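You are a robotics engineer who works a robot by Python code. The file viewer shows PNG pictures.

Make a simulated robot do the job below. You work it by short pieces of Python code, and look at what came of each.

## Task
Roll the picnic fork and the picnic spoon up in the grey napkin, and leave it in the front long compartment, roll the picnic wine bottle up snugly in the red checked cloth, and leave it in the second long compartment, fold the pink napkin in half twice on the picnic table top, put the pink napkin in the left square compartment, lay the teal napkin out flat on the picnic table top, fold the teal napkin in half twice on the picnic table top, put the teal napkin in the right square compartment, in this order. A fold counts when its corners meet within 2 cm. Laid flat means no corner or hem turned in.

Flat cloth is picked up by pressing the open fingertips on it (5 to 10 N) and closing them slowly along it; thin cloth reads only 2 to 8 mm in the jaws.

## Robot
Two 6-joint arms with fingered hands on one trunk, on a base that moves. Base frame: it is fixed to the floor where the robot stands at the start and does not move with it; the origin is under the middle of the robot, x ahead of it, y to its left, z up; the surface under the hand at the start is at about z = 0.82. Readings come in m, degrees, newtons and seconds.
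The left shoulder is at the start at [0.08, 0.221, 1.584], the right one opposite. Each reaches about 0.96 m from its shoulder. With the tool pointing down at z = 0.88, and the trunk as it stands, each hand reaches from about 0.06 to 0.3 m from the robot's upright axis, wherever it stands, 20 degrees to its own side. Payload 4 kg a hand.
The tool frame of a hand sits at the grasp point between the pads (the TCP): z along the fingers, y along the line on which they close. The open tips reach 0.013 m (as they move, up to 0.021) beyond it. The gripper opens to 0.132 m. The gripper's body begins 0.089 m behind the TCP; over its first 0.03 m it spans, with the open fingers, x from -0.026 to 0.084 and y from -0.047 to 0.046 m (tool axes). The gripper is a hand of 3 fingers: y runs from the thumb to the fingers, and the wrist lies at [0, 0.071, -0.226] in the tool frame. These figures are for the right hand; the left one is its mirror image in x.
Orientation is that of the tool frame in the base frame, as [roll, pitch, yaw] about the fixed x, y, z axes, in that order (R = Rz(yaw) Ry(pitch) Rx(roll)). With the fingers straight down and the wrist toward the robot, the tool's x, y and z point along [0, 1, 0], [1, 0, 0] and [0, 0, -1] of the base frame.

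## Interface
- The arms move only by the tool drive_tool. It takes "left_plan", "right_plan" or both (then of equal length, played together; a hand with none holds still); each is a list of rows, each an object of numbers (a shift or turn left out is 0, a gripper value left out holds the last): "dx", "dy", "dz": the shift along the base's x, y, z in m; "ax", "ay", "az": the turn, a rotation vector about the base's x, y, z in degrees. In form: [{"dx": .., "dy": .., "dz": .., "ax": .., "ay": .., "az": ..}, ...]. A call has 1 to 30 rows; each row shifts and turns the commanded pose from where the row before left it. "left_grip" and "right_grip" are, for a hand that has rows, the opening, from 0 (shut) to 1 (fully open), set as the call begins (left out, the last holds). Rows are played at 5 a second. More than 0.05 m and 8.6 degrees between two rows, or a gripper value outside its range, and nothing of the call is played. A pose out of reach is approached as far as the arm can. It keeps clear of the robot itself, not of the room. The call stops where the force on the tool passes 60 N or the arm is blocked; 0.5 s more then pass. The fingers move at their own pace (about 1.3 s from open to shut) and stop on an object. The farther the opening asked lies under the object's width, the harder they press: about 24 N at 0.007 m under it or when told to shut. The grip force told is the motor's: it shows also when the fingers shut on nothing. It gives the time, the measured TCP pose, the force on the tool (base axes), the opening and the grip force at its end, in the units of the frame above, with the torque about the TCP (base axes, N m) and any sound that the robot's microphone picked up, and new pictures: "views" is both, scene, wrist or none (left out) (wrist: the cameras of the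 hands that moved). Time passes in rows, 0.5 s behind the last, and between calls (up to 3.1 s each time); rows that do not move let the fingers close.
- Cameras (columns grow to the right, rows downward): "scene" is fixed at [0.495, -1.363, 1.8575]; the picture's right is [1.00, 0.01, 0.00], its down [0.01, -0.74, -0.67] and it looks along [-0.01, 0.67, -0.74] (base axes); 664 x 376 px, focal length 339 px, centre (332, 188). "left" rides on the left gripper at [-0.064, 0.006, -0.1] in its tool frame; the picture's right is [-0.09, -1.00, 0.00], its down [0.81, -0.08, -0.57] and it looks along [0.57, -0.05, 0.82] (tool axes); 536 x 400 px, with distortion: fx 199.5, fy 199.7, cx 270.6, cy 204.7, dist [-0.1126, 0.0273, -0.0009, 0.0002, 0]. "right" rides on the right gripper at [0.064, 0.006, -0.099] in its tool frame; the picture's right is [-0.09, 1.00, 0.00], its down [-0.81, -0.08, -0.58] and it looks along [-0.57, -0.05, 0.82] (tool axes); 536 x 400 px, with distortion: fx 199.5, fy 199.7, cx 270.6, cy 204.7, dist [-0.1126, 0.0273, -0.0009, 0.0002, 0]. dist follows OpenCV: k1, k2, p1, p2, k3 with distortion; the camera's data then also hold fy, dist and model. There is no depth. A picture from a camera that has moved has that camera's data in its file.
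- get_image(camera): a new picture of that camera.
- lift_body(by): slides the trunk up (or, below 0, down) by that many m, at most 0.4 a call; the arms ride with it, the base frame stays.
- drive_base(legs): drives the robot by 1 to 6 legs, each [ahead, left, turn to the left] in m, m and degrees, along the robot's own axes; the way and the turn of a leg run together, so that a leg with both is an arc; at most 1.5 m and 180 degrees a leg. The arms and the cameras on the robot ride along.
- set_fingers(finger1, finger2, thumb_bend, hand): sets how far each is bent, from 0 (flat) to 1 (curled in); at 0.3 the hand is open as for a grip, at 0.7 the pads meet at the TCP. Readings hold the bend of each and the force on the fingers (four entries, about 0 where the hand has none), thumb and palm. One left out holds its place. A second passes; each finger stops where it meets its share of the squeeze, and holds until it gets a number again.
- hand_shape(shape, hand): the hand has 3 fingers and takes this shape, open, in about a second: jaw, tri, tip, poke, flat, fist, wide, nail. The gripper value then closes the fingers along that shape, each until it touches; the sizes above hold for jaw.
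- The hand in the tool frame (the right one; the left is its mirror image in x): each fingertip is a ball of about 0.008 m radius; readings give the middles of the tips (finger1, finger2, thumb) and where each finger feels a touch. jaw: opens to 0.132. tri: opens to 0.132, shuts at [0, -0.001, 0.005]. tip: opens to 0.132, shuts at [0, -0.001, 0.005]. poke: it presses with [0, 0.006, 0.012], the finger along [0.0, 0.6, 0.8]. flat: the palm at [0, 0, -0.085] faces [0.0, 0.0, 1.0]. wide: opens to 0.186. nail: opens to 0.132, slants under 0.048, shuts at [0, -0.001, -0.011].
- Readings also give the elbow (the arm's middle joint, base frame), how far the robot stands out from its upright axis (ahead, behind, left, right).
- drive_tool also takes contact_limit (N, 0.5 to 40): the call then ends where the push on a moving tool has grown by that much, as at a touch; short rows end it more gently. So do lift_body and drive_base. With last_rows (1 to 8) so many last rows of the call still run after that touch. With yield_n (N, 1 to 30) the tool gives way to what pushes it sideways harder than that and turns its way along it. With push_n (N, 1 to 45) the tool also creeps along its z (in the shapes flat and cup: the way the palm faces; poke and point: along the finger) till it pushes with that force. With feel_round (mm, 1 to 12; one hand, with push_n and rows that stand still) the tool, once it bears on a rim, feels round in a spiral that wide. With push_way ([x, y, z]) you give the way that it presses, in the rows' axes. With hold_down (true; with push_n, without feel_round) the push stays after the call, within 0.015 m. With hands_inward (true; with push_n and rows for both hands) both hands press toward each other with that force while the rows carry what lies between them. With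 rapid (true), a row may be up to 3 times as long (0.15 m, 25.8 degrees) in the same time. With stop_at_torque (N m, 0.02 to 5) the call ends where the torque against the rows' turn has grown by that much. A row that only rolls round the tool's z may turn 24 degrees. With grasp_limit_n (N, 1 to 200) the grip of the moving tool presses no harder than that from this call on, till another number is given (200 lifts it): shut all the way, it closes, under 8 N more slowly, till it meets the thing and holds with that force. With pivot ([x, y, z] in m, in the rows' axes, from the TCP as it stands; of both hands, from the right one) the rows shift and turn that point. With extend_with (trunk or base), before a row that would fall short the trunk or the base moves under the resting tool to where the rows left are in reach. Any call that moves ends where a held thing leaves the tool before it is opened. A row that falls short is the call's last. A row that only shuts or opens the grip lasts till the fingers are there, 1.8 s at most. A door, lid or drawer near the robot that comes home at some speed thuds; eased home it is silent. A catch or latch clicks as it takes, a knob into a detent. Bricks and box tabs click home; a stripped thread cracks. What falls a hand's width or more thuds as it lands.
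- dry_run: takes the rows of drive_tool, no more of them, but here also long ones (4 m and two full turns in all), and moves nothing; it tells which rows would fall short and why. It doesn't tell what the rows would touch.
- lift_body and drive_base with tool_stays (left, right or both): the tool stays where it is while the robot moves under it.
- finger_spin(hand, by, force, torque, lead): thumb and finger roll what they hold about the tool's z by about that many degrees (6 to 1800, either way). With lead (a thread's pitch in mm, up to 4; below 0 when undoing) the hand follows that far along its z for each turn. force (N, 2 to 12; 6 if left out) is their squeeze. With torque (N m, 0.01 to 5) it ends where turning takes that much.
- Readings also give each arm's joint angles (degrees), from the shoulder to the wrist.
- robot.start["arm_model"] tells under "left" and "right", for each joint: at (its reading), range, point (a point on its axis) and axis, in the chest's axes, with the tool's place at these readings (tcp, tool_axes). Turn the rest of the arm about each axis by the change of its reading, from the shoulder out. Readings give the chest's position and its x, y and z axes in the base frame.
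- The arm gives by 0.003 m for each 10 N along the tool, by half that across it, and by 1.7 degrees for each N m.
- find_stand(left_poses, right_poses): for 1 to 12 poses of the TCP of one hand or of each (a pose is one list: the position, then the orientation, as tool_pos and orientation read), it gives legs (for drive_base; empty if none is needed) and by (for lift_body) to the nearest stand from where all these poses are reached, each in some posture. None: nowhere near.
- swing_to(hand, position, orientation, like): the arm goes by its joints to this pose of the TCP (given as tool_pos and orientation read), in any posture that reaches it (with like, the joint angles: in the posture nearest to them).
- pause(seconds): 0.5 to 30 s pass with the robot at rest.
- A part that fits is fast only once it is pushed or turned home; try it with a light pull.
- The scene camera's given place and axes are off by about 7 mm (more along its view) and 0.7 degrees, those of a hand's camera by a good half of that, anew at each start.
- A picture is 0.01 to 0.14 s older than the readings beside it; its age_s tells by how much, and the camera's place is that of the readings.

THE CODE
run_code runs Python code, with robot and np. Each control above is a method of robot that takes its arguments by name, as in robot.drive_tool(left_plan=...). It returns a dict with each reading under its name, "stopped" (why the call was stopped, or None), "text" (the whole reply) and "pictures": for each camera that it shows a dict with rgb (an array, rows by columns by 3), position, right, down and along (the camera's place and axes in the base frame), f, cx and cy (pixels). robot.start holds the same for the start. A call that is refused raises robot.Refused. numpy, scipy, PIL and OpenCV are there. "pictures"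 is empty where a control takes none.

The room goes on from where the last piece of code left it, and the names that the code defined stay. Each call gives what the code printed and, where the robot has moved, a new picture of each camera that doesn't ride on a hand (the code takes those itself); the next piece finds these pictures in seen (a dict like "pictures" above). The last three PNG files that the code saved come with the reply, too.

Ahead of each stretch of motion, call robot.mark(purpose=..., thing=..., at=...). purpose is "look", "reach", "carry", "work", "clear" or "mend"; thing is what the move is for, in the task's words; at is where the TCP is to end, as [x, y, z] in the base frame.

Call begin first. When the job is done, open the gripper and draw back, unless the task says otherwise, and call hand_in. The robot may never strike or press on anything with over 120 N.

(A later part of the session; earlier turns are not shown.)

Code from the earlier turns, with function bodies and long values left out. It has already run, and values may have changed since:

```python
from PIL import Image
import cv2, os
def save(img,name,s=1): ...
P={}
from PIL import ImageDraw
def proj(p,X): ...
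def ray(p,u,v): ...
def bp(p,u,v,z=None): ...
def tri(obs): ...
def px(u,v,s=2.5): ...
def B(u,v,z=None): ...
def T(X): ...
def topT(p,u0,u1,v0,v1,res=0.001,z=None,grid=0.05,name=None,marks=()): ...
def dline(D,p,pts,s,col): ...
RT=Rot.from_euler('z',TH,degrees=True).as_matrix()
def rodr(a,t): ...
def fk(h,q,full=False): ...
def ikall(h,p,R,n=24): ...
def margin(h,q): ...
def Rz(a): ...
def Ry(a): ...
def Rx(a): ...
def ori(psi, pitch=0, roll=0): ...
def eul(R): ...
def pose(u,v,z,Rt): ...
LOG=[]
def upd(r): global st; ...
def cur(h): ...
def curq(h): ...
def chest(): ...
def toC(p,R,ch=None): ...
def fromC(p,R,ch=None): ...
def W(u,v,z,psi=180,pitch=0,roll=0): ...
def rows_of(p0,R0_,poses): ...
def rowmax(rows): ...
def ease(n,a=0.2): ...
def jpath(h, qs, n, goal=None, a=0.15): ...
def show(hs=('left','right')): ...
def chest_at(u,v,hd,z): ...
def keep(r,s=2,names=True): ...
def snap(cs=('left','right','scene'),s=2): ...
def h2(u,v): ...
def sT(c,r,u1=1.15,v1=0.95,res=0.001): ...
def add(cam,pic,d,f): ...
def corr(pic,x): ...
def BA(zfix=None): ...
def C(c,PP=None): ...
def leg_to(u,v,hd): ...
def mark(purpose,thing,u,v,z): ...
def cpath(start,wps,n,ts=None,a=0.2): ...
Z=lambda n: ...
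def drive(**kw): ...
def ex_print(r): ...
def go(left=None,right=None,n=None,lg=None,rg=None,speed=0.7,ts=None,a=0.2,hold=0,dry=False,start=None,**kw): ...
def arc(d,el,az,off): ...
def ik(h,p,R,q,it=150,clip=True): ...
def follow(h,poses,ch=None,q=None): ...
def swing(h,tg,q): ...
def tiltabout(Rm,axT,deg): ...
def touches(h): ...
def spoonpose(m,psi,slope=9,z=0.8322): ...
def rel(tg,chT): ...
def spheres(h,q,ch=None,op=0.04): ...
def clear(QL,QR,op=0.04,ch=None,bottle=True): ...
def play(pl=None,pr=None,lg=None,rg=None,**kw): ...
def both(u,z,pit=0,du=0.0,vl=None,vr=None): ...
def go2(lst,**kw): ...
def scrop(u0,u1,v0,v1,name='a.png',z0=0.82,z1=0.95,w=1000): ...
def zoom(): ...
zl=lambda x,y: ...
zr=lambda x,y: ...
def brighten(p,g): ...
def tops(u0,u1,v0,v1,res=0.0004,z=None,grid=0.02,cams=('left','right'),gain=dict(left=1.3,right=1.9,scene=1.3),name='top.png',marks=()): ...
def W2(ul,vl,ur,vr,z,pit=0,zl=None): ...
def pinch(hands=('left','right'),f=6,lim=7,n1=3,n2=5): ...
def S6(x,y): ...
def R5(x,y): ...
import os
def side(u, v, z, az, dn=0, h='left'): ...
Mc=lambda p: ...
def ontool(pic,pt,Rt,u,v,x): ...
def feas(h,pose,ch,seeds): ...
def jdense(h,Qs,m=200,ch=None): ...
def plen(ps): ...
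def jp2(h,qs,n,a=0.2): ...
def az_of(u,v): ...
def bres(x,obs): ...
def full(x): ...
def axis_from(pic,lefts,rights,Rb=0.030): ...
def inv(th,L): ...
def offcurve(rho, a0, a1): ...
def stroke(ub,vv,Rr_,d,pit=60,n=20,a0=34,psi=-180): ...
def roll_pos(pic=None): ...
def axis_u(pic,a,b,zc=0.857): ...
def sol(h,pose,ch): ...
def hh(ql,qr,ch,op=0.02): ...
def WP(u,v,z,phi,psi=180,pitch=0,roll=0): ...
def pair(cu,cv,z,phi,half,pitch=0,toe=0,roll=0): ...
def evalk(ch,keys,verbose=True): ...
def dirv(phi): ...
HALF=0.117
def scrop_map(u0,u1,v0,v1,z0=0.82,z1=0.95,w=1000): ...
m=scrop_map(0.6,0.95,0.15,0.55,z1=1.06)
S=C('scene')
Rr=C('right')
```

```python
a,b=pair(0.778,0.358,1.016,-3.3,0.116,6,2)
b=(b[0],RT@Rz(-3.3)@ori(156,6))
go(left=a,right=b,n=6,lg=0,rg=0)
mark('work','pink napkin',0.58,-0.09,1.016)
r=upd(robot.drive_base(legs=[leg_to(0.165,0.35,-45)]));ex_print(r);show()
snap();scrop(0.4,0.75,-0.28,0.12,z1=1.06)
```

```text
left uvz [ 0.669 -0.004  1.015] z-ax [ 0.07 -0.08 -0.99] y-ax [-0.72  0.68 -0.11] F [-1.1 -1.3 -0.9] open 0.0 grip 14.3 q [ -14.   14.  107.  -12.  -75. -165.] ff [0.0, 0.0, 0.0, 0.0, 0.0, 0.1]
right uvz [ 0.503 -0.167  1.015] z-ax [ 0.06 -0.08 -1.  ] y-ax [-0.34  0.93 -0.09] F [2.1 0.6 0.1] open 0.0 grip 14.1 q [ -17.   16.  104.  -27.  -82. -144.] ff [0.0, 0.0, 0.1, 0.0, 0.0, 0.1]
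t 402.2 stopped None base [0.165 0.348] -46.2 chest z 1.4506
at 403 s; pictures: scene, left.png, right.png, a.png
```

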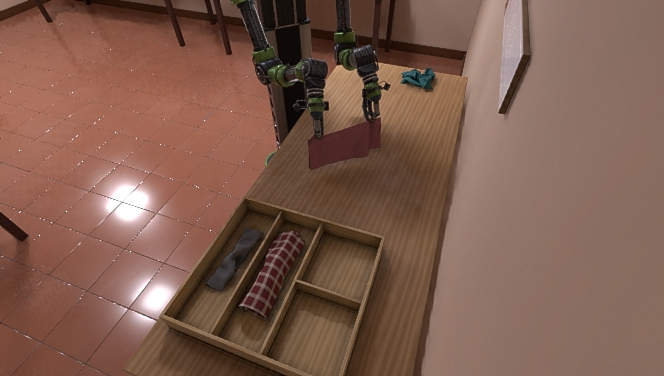

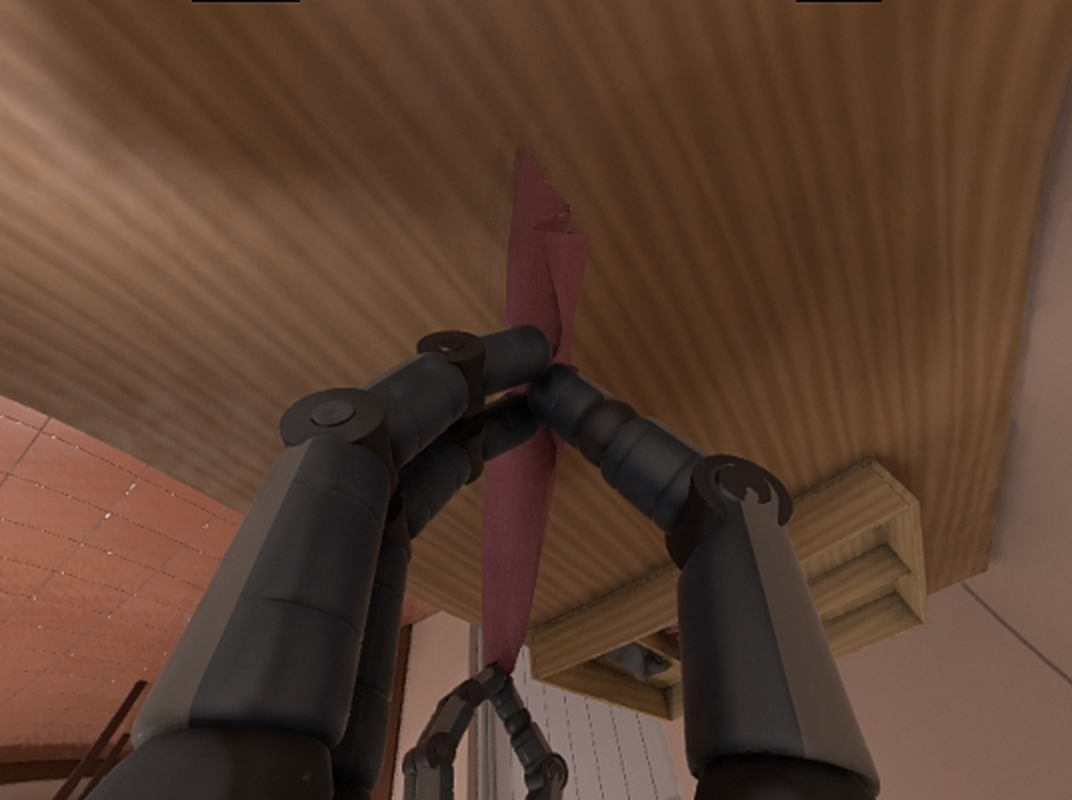

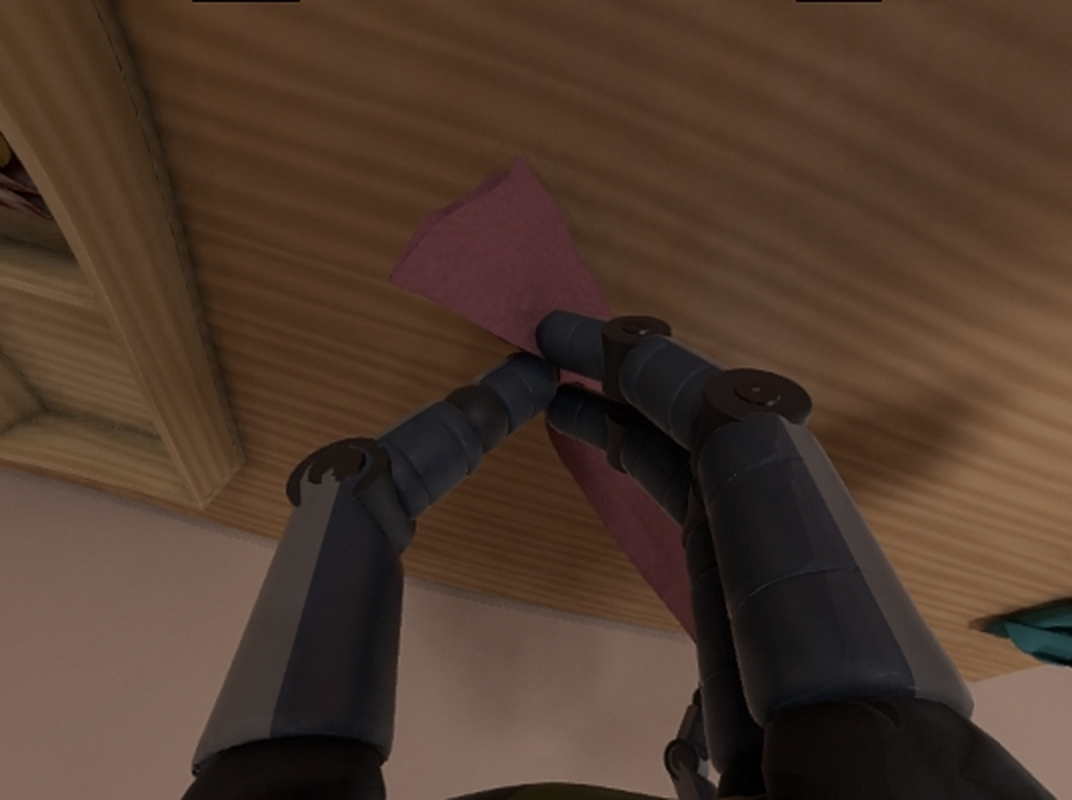

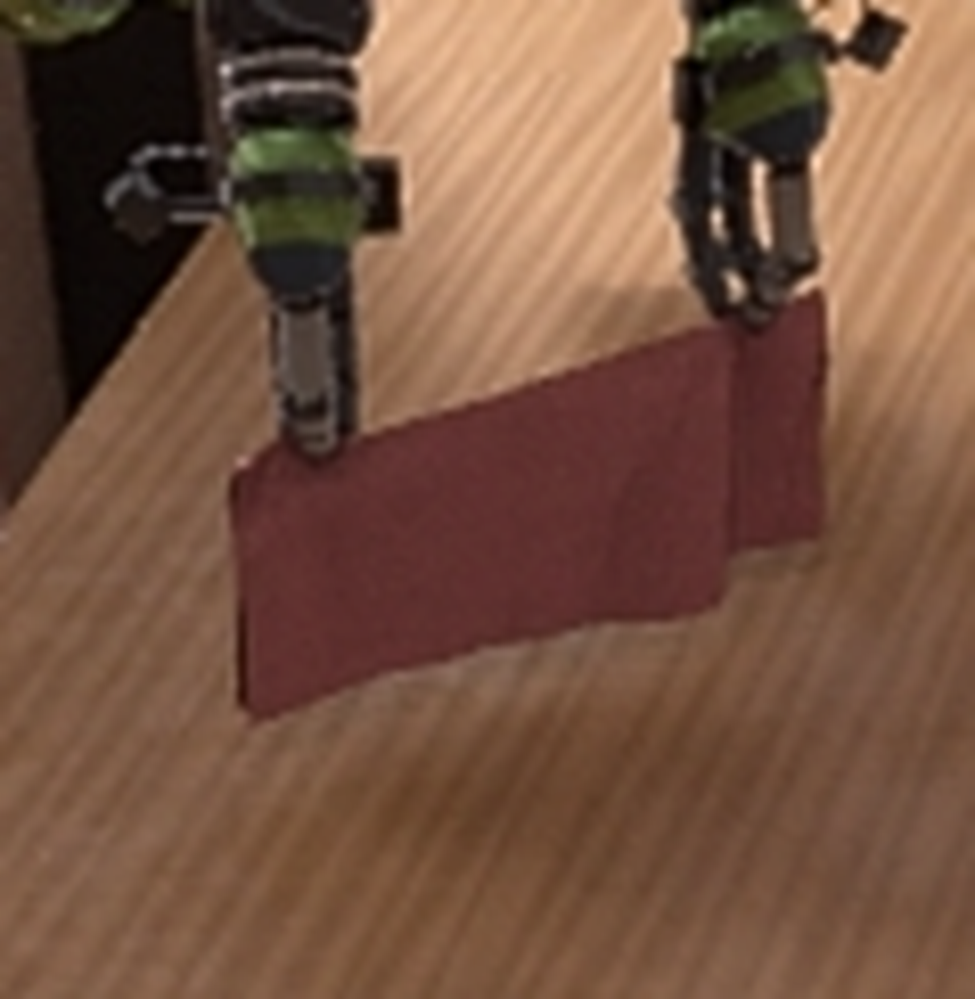

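```python
save(np.clip(P['left']['rgb'][60:200,225:315]*2.0,0,255).astype(np.uint8),'b.png',7)
m=scrop_map(0.4,0.75,-0.28,0.12,z1=1.06);S=C('scene');Rr=C('right');L=C('left')
for a,b in[((820,538),(522,148)),((820,538),(568,205)),((822,292),(535,230)),((822,292),(586,235)),((720,607),(586,235)),((728,555),(535,230))]:
    X,e=tri([(S,*m(*a)),(L,*h2(*b))]);print(a,b,T(X).round(3),round(e[0],4))
for a,b in[((252,722),(520,160)),((252,722),(502,170)),((240,465),(388,280))]:
    X,e=tri([(S,*m(*a)),(Rr,*h2(*b))]);print(a,b,T(X).round(3),round(e[0],4))
save(np.clip(P['scene']['rgb'][105:165,345:395]*2.0,0,255).astype(np.uint8),'a.png',16)
```

```text
(820, 538) (522, 148) [0.713 0.036 0.841] 0.0009
(820, 538) (568, 205) [0.717 0.001 0.872] 0.0033
(822, 292) (535, 230) [0.699 0.031 1.006] 0.0012
(822, 292) (586, 235) [0.704 0.023 1.012] 0.0027
(720, 607) (586, 235) [ 0.695 -0.033  0.841] 0.0182
(728, 555) (535, 230) [ 0.681 -0.004  0.851] 0.0086
(252, 722) (520, 160) [ 0.471 -0.206  0.846] 0.0037
(252, 722) (502, 170) [ 0.477 -0.214  0.856] 0.0024
(240, 465) (388, 280) [ 0.481 -0.212  1.024] 0.0015
at 403 s; pictures: b.png, a.png
```

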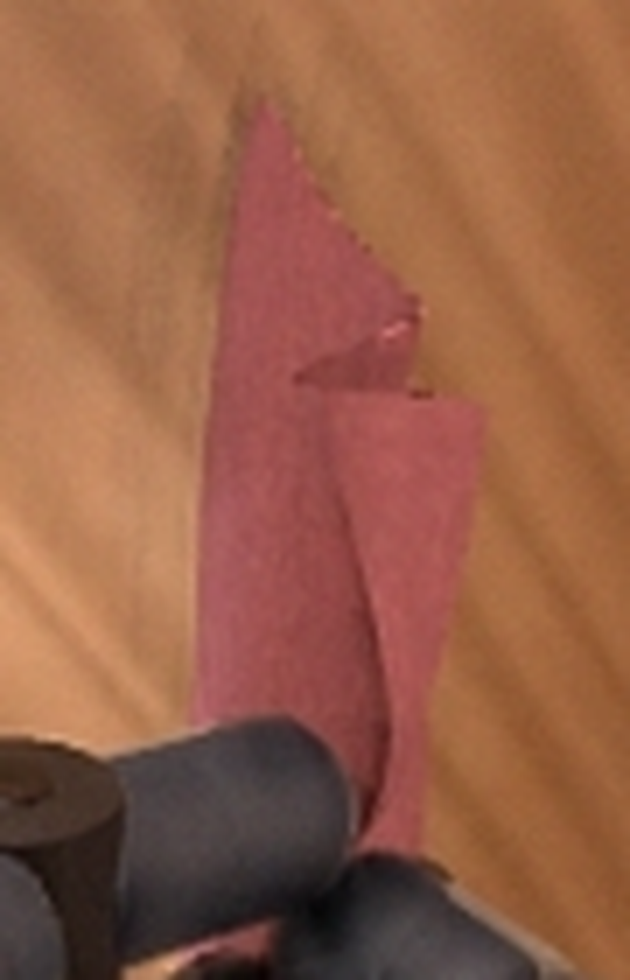

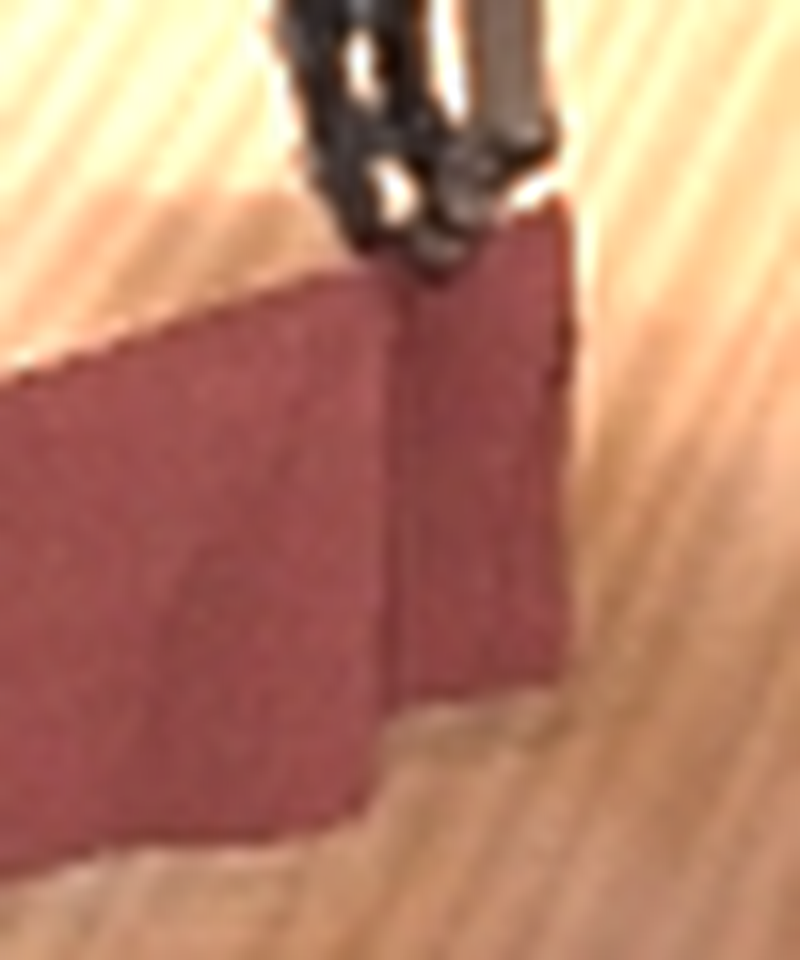

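```python
p,R=cur('left');hd=-46.2
def loc(X):
    d=T(X)-T(p);return (Rz(-hd)@d).round(3)
for a in[(820,538),(770,548),(730,556),(720,605),(690,616),(640,621),(590,622),(500,643),(400,668),(252,722)]:
    X=bp(S,*m(*a),0.843);print(a,'fwd,left',loc(X)[:2],'in left cam',((proj(L,X[None])[0]+0.5)*2-0.5).round())
for b in[(522,148),(568,205),(586,235),(575,330),(510,260),(505,320),(485,470),(484,600)]:
    print(b,loc(bp(L,*h2(*b),0.843))[:2])
```

```text
(820, 538) fwd,left [0.004 0.059] in left cam [527. 148.]
(770, 548) fwd,left [-0.001  0.03 ] in left cam [514. 200.]
(730, 556) fwd,left [-0.004  0.007] in left cam [505. 237.]
(720, 605) fwd,left [ 0.029 -0.016] in left cam [550. 278.]
(690, 616) fwd,left [ 0.03  -0.035] in left cam [547. 304.]
(640, 621) fwd,left [ 0.022 -0.061] in left cam [532. 336.]
(590, 622) fwd,left [ 0.012 -0.086] in left cam [514. 364.]
(500, 643) fwd,left [ 0.006 -0.136] in left cam [502. 417.]
(400, 668) fwd,left [ 0.002 -0.192] in left cam [492. 465.]
(252, 722) fwd,left [ 0.007 -0.278] in left cam [492. 524.]
(522, 148) [0.001 0.059]
(568, 205) [0.033 0.031]
(586, 235) [0.048 0.015]
(575, 330) [ 0.053 -0.053]
(510, 260) [ 0.    -0.007]
(505, 320) [ 0.001 -0.05 ]
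(485, 470) [-0.005 -0.199]
(484, 600) [ 0.006 -0.437]
at 403 s; pictures: none, as the robot has not moved
```

```python
def laydown(prof,half,psiL=-178,psiR=178,dry=False,n=22,dzR=0):
    a=T(cur('left')[0]);b=T(cur('right')[0]);c=(a+b)[:2]/2;phi=np.degrees(np.arctan2(-(a-b)[0],(a-b)[1]));d=dirv(phi);s=np.array([-d[1],d[0]])*half
    wl=[(WP(*(c-k*d+s),z,phi,psiL,pit),WP(*(c-k*d-s),z+dzR,phi,psiR,pit)) for k,z,pit in prof]
    go2(wl,n=n,a=0.15,dry=dry,**({} if dry else dict(lg=0,rg=0)));return c,phi
prof=[(0.016,0.999,8),(0.045,0.98,12),(0.105,0.935,20),(0.158,0.89,28),(0.192,0.861,34),(0.204,0.852,35)]
mark('work','pink napkin',0.443,0.06,0.852)
c0,phi=laydown(prof,0.116,-178,159,dzR=0.001);print(c0,phi)
show();snap();scrop(0.3,0.75,-0.25,0.22,z1=0.9)
```

```text
[ 0.586 -0.085] -45.507093973077815
left uvz [0.526 0.142 0.852] z-ax [ 0.4  -0.41 -0.82] y-ax [-0.6   0.56 -0.57] F [-1.1 -0.4 -0.3] open 0.0 grip 13.9 q [-40. -30. 108. -81. -40. -88.] ff [0.1, 0.0, 0.1, 0.1, 0.1, 0.1]
right uvz [ 0.36  -0.023  0.854] z-ax [ 0.41 -0.41 -0.82] y-ax [-0.28  0.8  -0.54] F [1.4 1.5 0.2] open 0.0 grip 14.0 q [-42. -28. 107. -78. -54. -76.] ff [0.0, 0.0, 0.0, 0.1, 0.0, 0.0]
t 409.0 stopped None base [0.165 0.348] -46.2 chest z 1.4505
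at 409 s; pictures: scene, left.png, right.png, a.png
```

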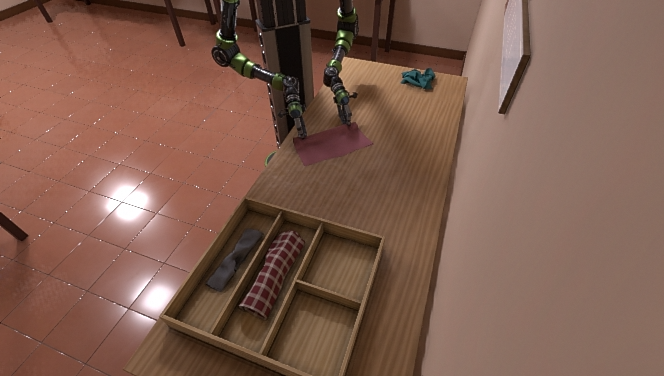

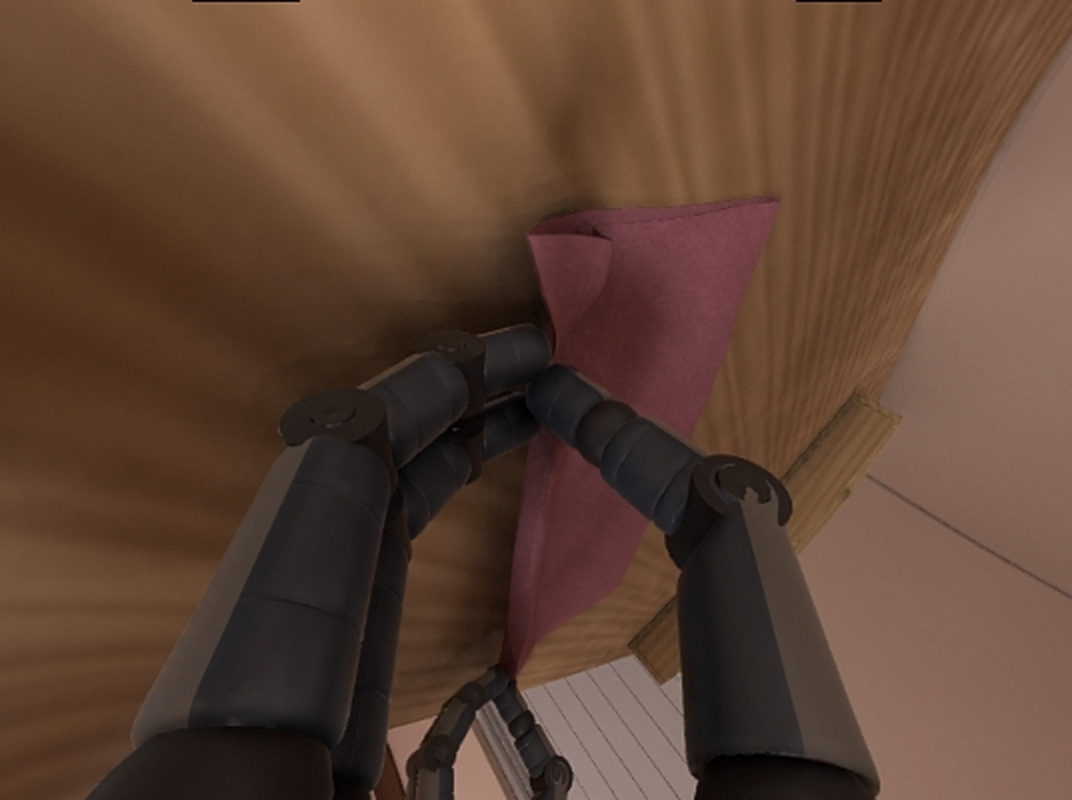

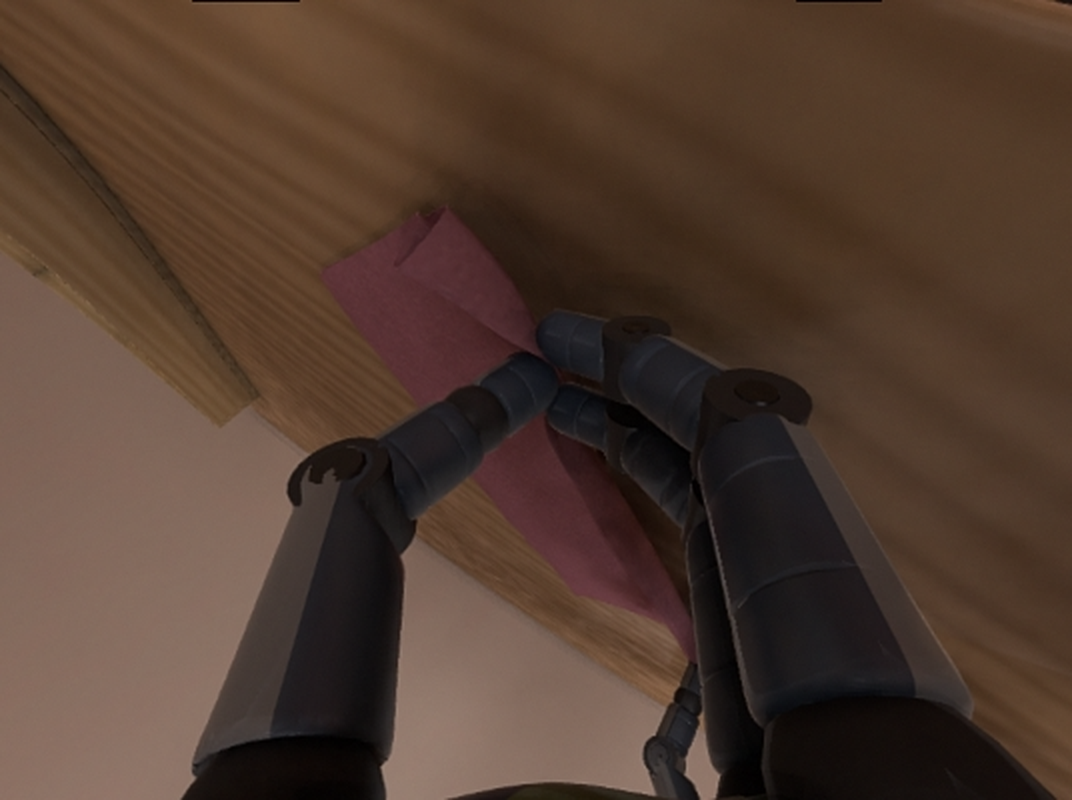

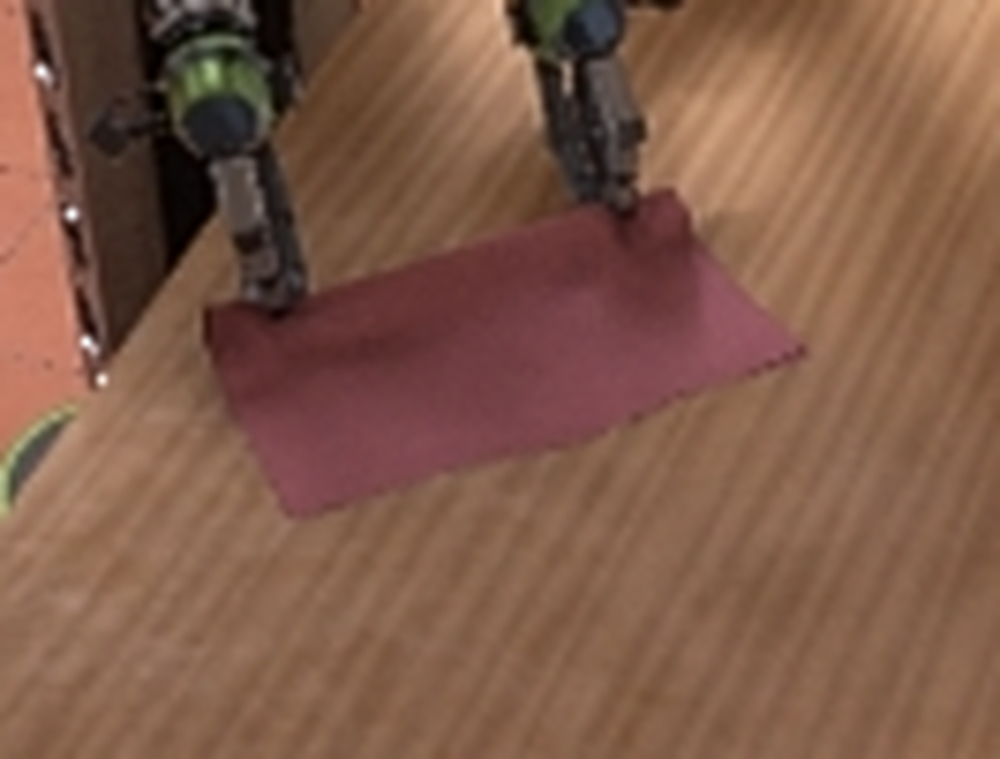

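```python
def release(back=0.03,zup=0.93,fwd=0.0,g=0.2,pit_end=8,psiL=-178,psiR=178,half2=None,n=12):
    a=T(cur('left')[0]);b=T(cur('right')[0]);c=(a+b)[:2]/2;phi=np.degrees(np.arctan2(-(a-b)[0],(a-b)[1]));d=dirv(phi);sv=np.array([-d[1],d[0]]);half=np.linalg.norm((a-b)[:2])/2
    h2_=half2 or half;out={}
    for h,sg,ps in(('left',1,psiL),('right',-1,psiR)):
        p,R=cur(h);D=RT@np.r_[d,0]
        out[h]=[(p-0.4*back*D+[0,0,0.003],R),(p-back*D+[0,0,0.018],R),WP(*(c+fwd*d+sg*sv*h2_),zup,phi,ps,pit_end)]
    go(out['left'],out['right'],n=n,ts=[0,1.6,2.6,6],lg=g,rg=g,a=0.2)
mark('clear','pink napkin',0.47,0.03,0.95)
release(back=0.03,zup=0.95,fwd=0.04,n=14)
show();snap();tops(0.28,0.74,-0.2,0.24,res=0.0006,cams=('left','right'));scrop(0.3,0.75,-0.25,0.22,z1=0.9)
```

```text
left uvz [0.554 0.112 0.948] z-ax [ 0.1  -0.1  -0.99] y-ax [-0.72  0.68 -0.14] F [-0.3 -0.2 -0.5] open 0.0266 grip 0.1 q [ -23.  -14.  125.  -20.  -67. -154.] ff [0.1, 0.1, 0.0, 0.0, 0.1, 0.0]
right uvz [ 0.39  -0.052  0.951] z-ax [ 0.1  -0.1  -0.99] y-ax [-0.68  0.72 -0.14] F [ 0.2 -0.   0.8] open 0.0271 grip 0.0 q [ -22.  -14.  125.  -18.  -66. -156.] ff [0.0, 0.0, 0.1, 0.1, 0.0, 0.0]
t 413.1 stopped None base [0.165 0.348] -46.2 chest z 1.4502
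at 413 s; pictures: scene, right.png, top.png, a.png
```

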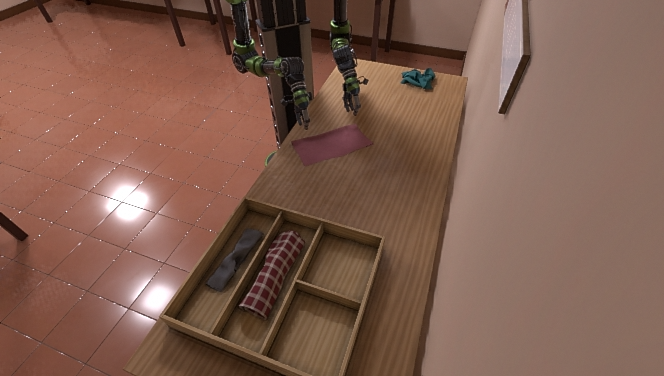

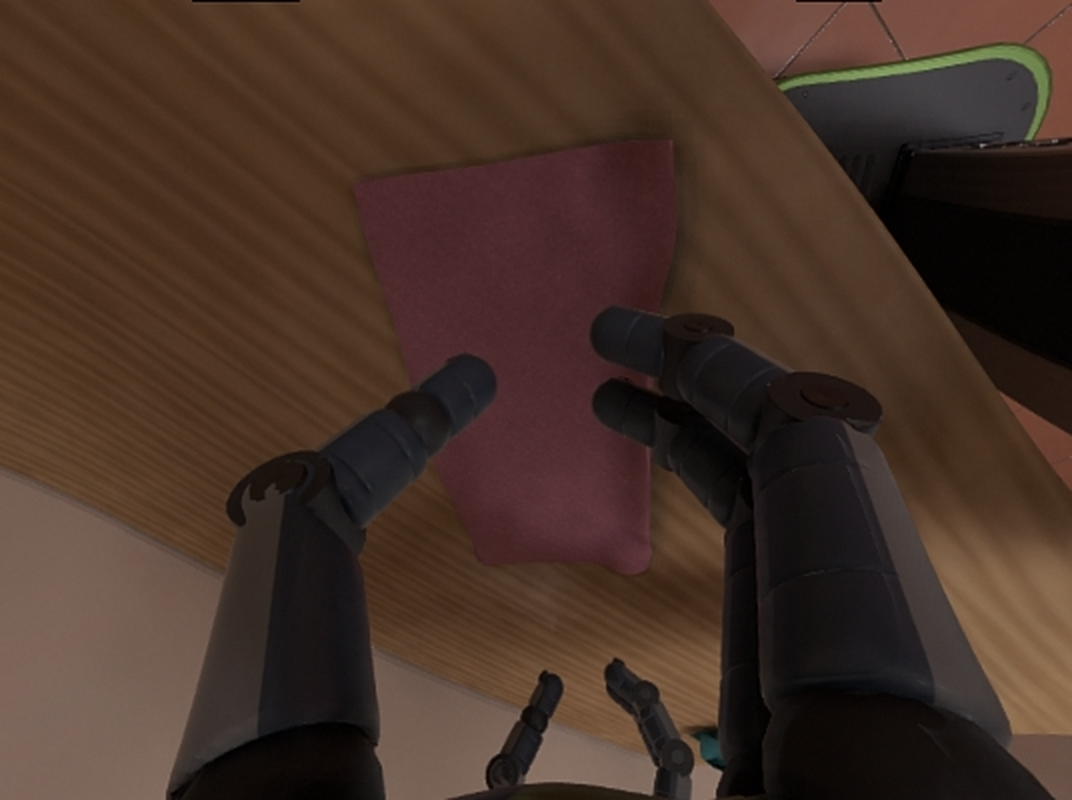

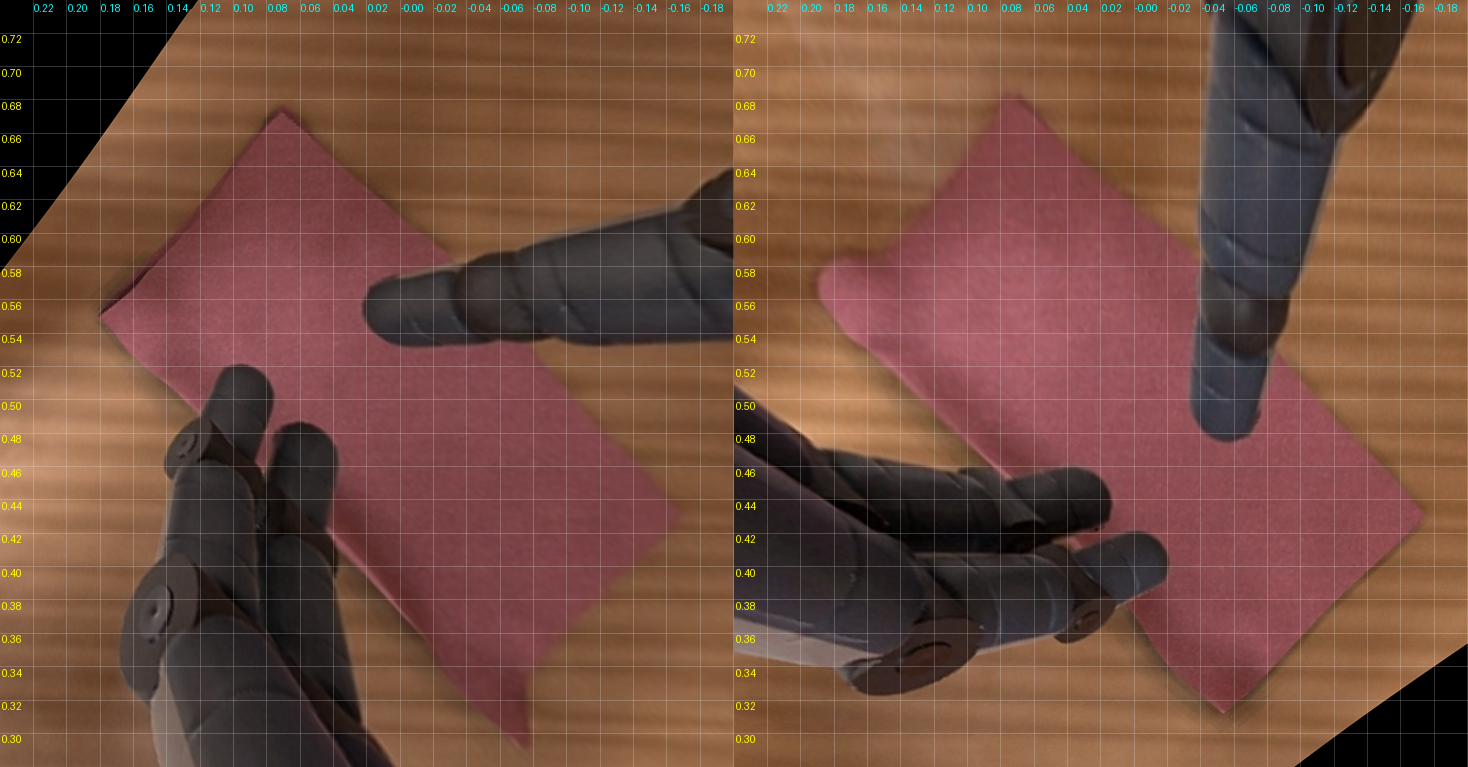

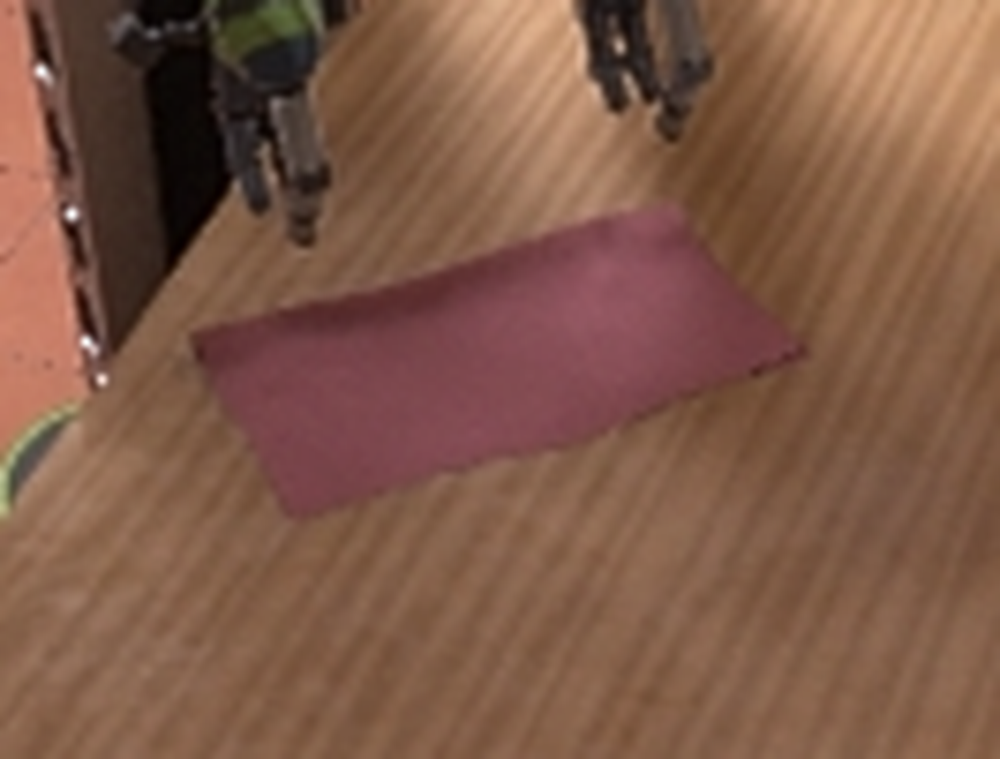

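```python
def corner_views(pts,name='b.png',r=0.035,cams=('left','right'),z=0.824,res=0.00025):
    rows=[]
    for c in cams:
        pic=brighten(C(c),dict(left=1.9,right=2.5,scene=1.5)[c]);ims=[]
        for u,v in pts:
            topT(pic,u-r,u+r,v-r,v+r,res=res,z=z,grid=0.01,name='_t.png');ims.append(np.array(Image.open('_t.png'))[:int(2*r/res)-1,:int(2*r/res)-1])
        rows.append(np.hstack(ims))
    os.remove('_t.png');Image.fromarray(np.vstack(rows)).save(name)
corner_views([(0.665,0.071),(0.435,-0.165),(0.555,0.168),(0.325,-0.055)])
PP2=dict(P)
mark('reach','pink napkin',0.4935,0.004,0.838)
r=upd(robot.drive_base(legs=[leg_to(0.125,-0.368,45.4)]));ex_print(r);show()
```

```text
cut short: leg 1
left uvz [0.358 0.036 0.949] z-ax [ 0.1   0.1  -0.99] y-ax [-0.66 -0.74 -0.14] F [-0.1 -0.3 -0.1] open 0.0266 grip 0.1 q [ -23.  -14.  125.  -20.  -67. -154.] ff [0.0, 0.1, 0.0, 0.0, 0.0, 0.1]
right uvz [ 0.523 -0.127  0.949] z-ax [ 0.1   0.1  -0.99] y-ax [-0.71 -0.69 -0.14] F [-0.6  0.2 -0.4] open 0.0271 grip 0.1 q [ -22.  -14.  125.  -19.  -66. -156.] ff [0.1, 0.0, 0.0, 0.0, 0.0, 0.1]
t 417.6 stopped None base [ 0.127 -0.356] 45.4 chest z 1.4499
at 418 s; pictures: scene, b.png
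```

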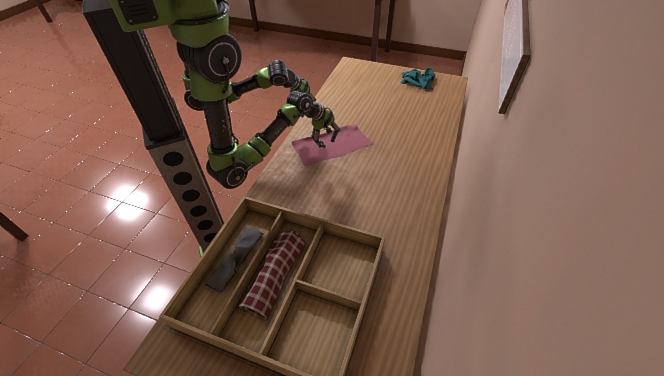

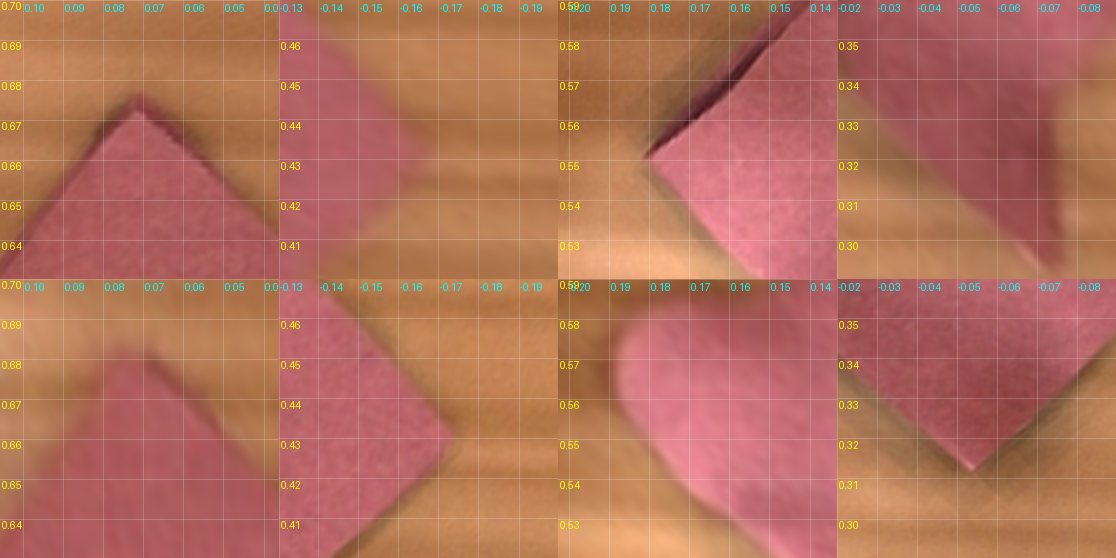

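```python
print([l for l in LOG[-1]['text'].split('\n') if 'cut' in l or 'bump' in l])
c2=np.array([0.4906,0.009]);ph=45.4;d=dirv(ph)
for half,toe in((0.064,-5),(0.064,0),(0.058,-6)):
    print(half,toe)
    go2([pair(*c2,0.90,ph,half,0,toe),pair(*c2,0.838,ph,half,0,toe),pair(*c2,0.95,ph,half,2,toe),pair(*(c2+0.08*d),1.015,ph,half,6,toe),pair(*(c2-0.025*d),0.935,ph,half,20,toe),pair(*(c2-0.12*d),0.856,ph,half,35,toe)],n=30,dry=True)
```

```text
['cut short: leg 1']
0.064 -5
left n 30 ik err 0.0001 margin 5.1 maxdq 11.1 end [-50. -27. 107. -78. -46. -94.]
right n 30 ik err 0.0001 margin 4.8 maxdq 11.2 end [-50. -27. 107. -78. -45. -94.]
every row is in reach
0.064 0
left n 30 ik err 0.0001 margin 10.4 maxdq 10.4 end [-51. -26. 106. -78. -50. -90.]
right n 30 ik err 0.0001 margin 10.1 maxdq 10.5 end [-51. -26. 106. -78. -50. -90.]
every row is in reach
0.058 -6
left n 30 ik err 0.0001 margin 4.7 maxdq 11.0 end [-51. -26. 106. -78. -46. -95.]
right n 30 ik err 0.0001 margin 4.4 maxdq 11.1 end [-50. -26. 106. -78. -45. -95.]
every row is in reach
at 418 s; pictures: scene
```

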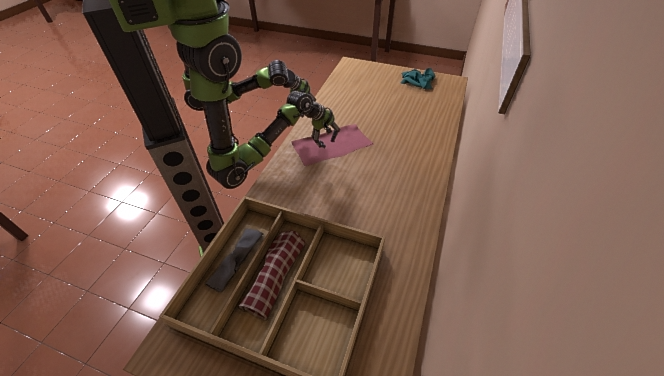

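```python
go2([pair(*c2,0.895,ph,0.066,0,-3)],n=9)
show();snap();PP3=dict(P)
def topR(pic,c,phi,a,b,res=0.0005,z=0.825,grid=0.02,marks=()):
    # top view in a frame at c turned by phi: up = forward
    fs=np.arange(a,-a,-res);ls=np.arange(b,-b,-res);Lf,Ff=np.meshgrid(ls,fs);d=dirv(phi)
    X=np.stack([c[0]+Ff*d[0]-Lf*d[1],c[1]+Ff*d[1]+Lf*d[0],np.full_like(Ff,z)],-1)@RT.T
    uv=proj(pic,X).astype(np.float32);dd=X-pic['position'];zz=dd@pic['along'];uv[(zz<0.01)|(np.hypot(dd@pic['right'],dd@pic['down'])>2.3*zz)]=-10
    I=Image.fromarray(cv2.remap(pic['rgb'],uv[...,0],uv[...,1],cv2.INTER_CUBIC));D=ImageDraw.Draw(I,'RGBA')
    for x in np.arange(np.ceil(-a/grid)*grid,a,grid):r=(a-x)/res;D.line([(0,r),(I.width,r)],fill=(255,255,255,45));D.text((2,r),'%.2f'%x,fill=(255,255,0))
    for y in np.arange(np.ceil(-b/grid)*grid,b,grid):cc=(b-y)/res;D.line([(cc,0),(cc,I.height)],fill=(255,255,255,45));D.text((cc+1,2),'%.2f'%y,fill=(0,255,255))
    return np.array(I)
GAIN=dict(left=1.6,right=2.3,scene=1.4)
def topsR(c,phi,a,b,res=0.0005,z=0.825,cams=('left','right','scene'),name='top.png',PP=None):
    Image.fromarray(np.hstack([topR(brighten(C(k,PP),GAIN[k]),c,phi,a,b,res,z) for k in cams])).save(name)
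topsR(c2,ph,0.2,0.12);scrop(0.3,0.65,-0.2,0.2,z1=1.2)
```

```text
left uvz [0.443 0.056 0.894] z-ax [ 0.  0. -1.] y-ax [-0.74 -0.68 -0.  ] F [ 0.4 -0.7  0. ] open 0.0266 grip 0.0 q [ -23.    2.  102.  -14.  -66. -159.] ff [0.0, 0.0, 0.0, 0.1, 0.0, 0.0]
right uvz [ 0.538 -0.039  0.895] z-ax [ 0. -0. -1.] y-ax [-0.66 -0.75 -0.  ] F [-0.   0.4  0. ] open 0.0271 grip 0.0 q [ -23.    2.  102.  -14.  -66. -160.] ff [0.0, 0.1, 0.0, 0.0, 0.0, 0.0]
t 419.9 stopped None base [ 0.127 -0.356] 45.4 chest z 1.4508
at 420 s; pictures: scene, right.png, top.png, a.png
```

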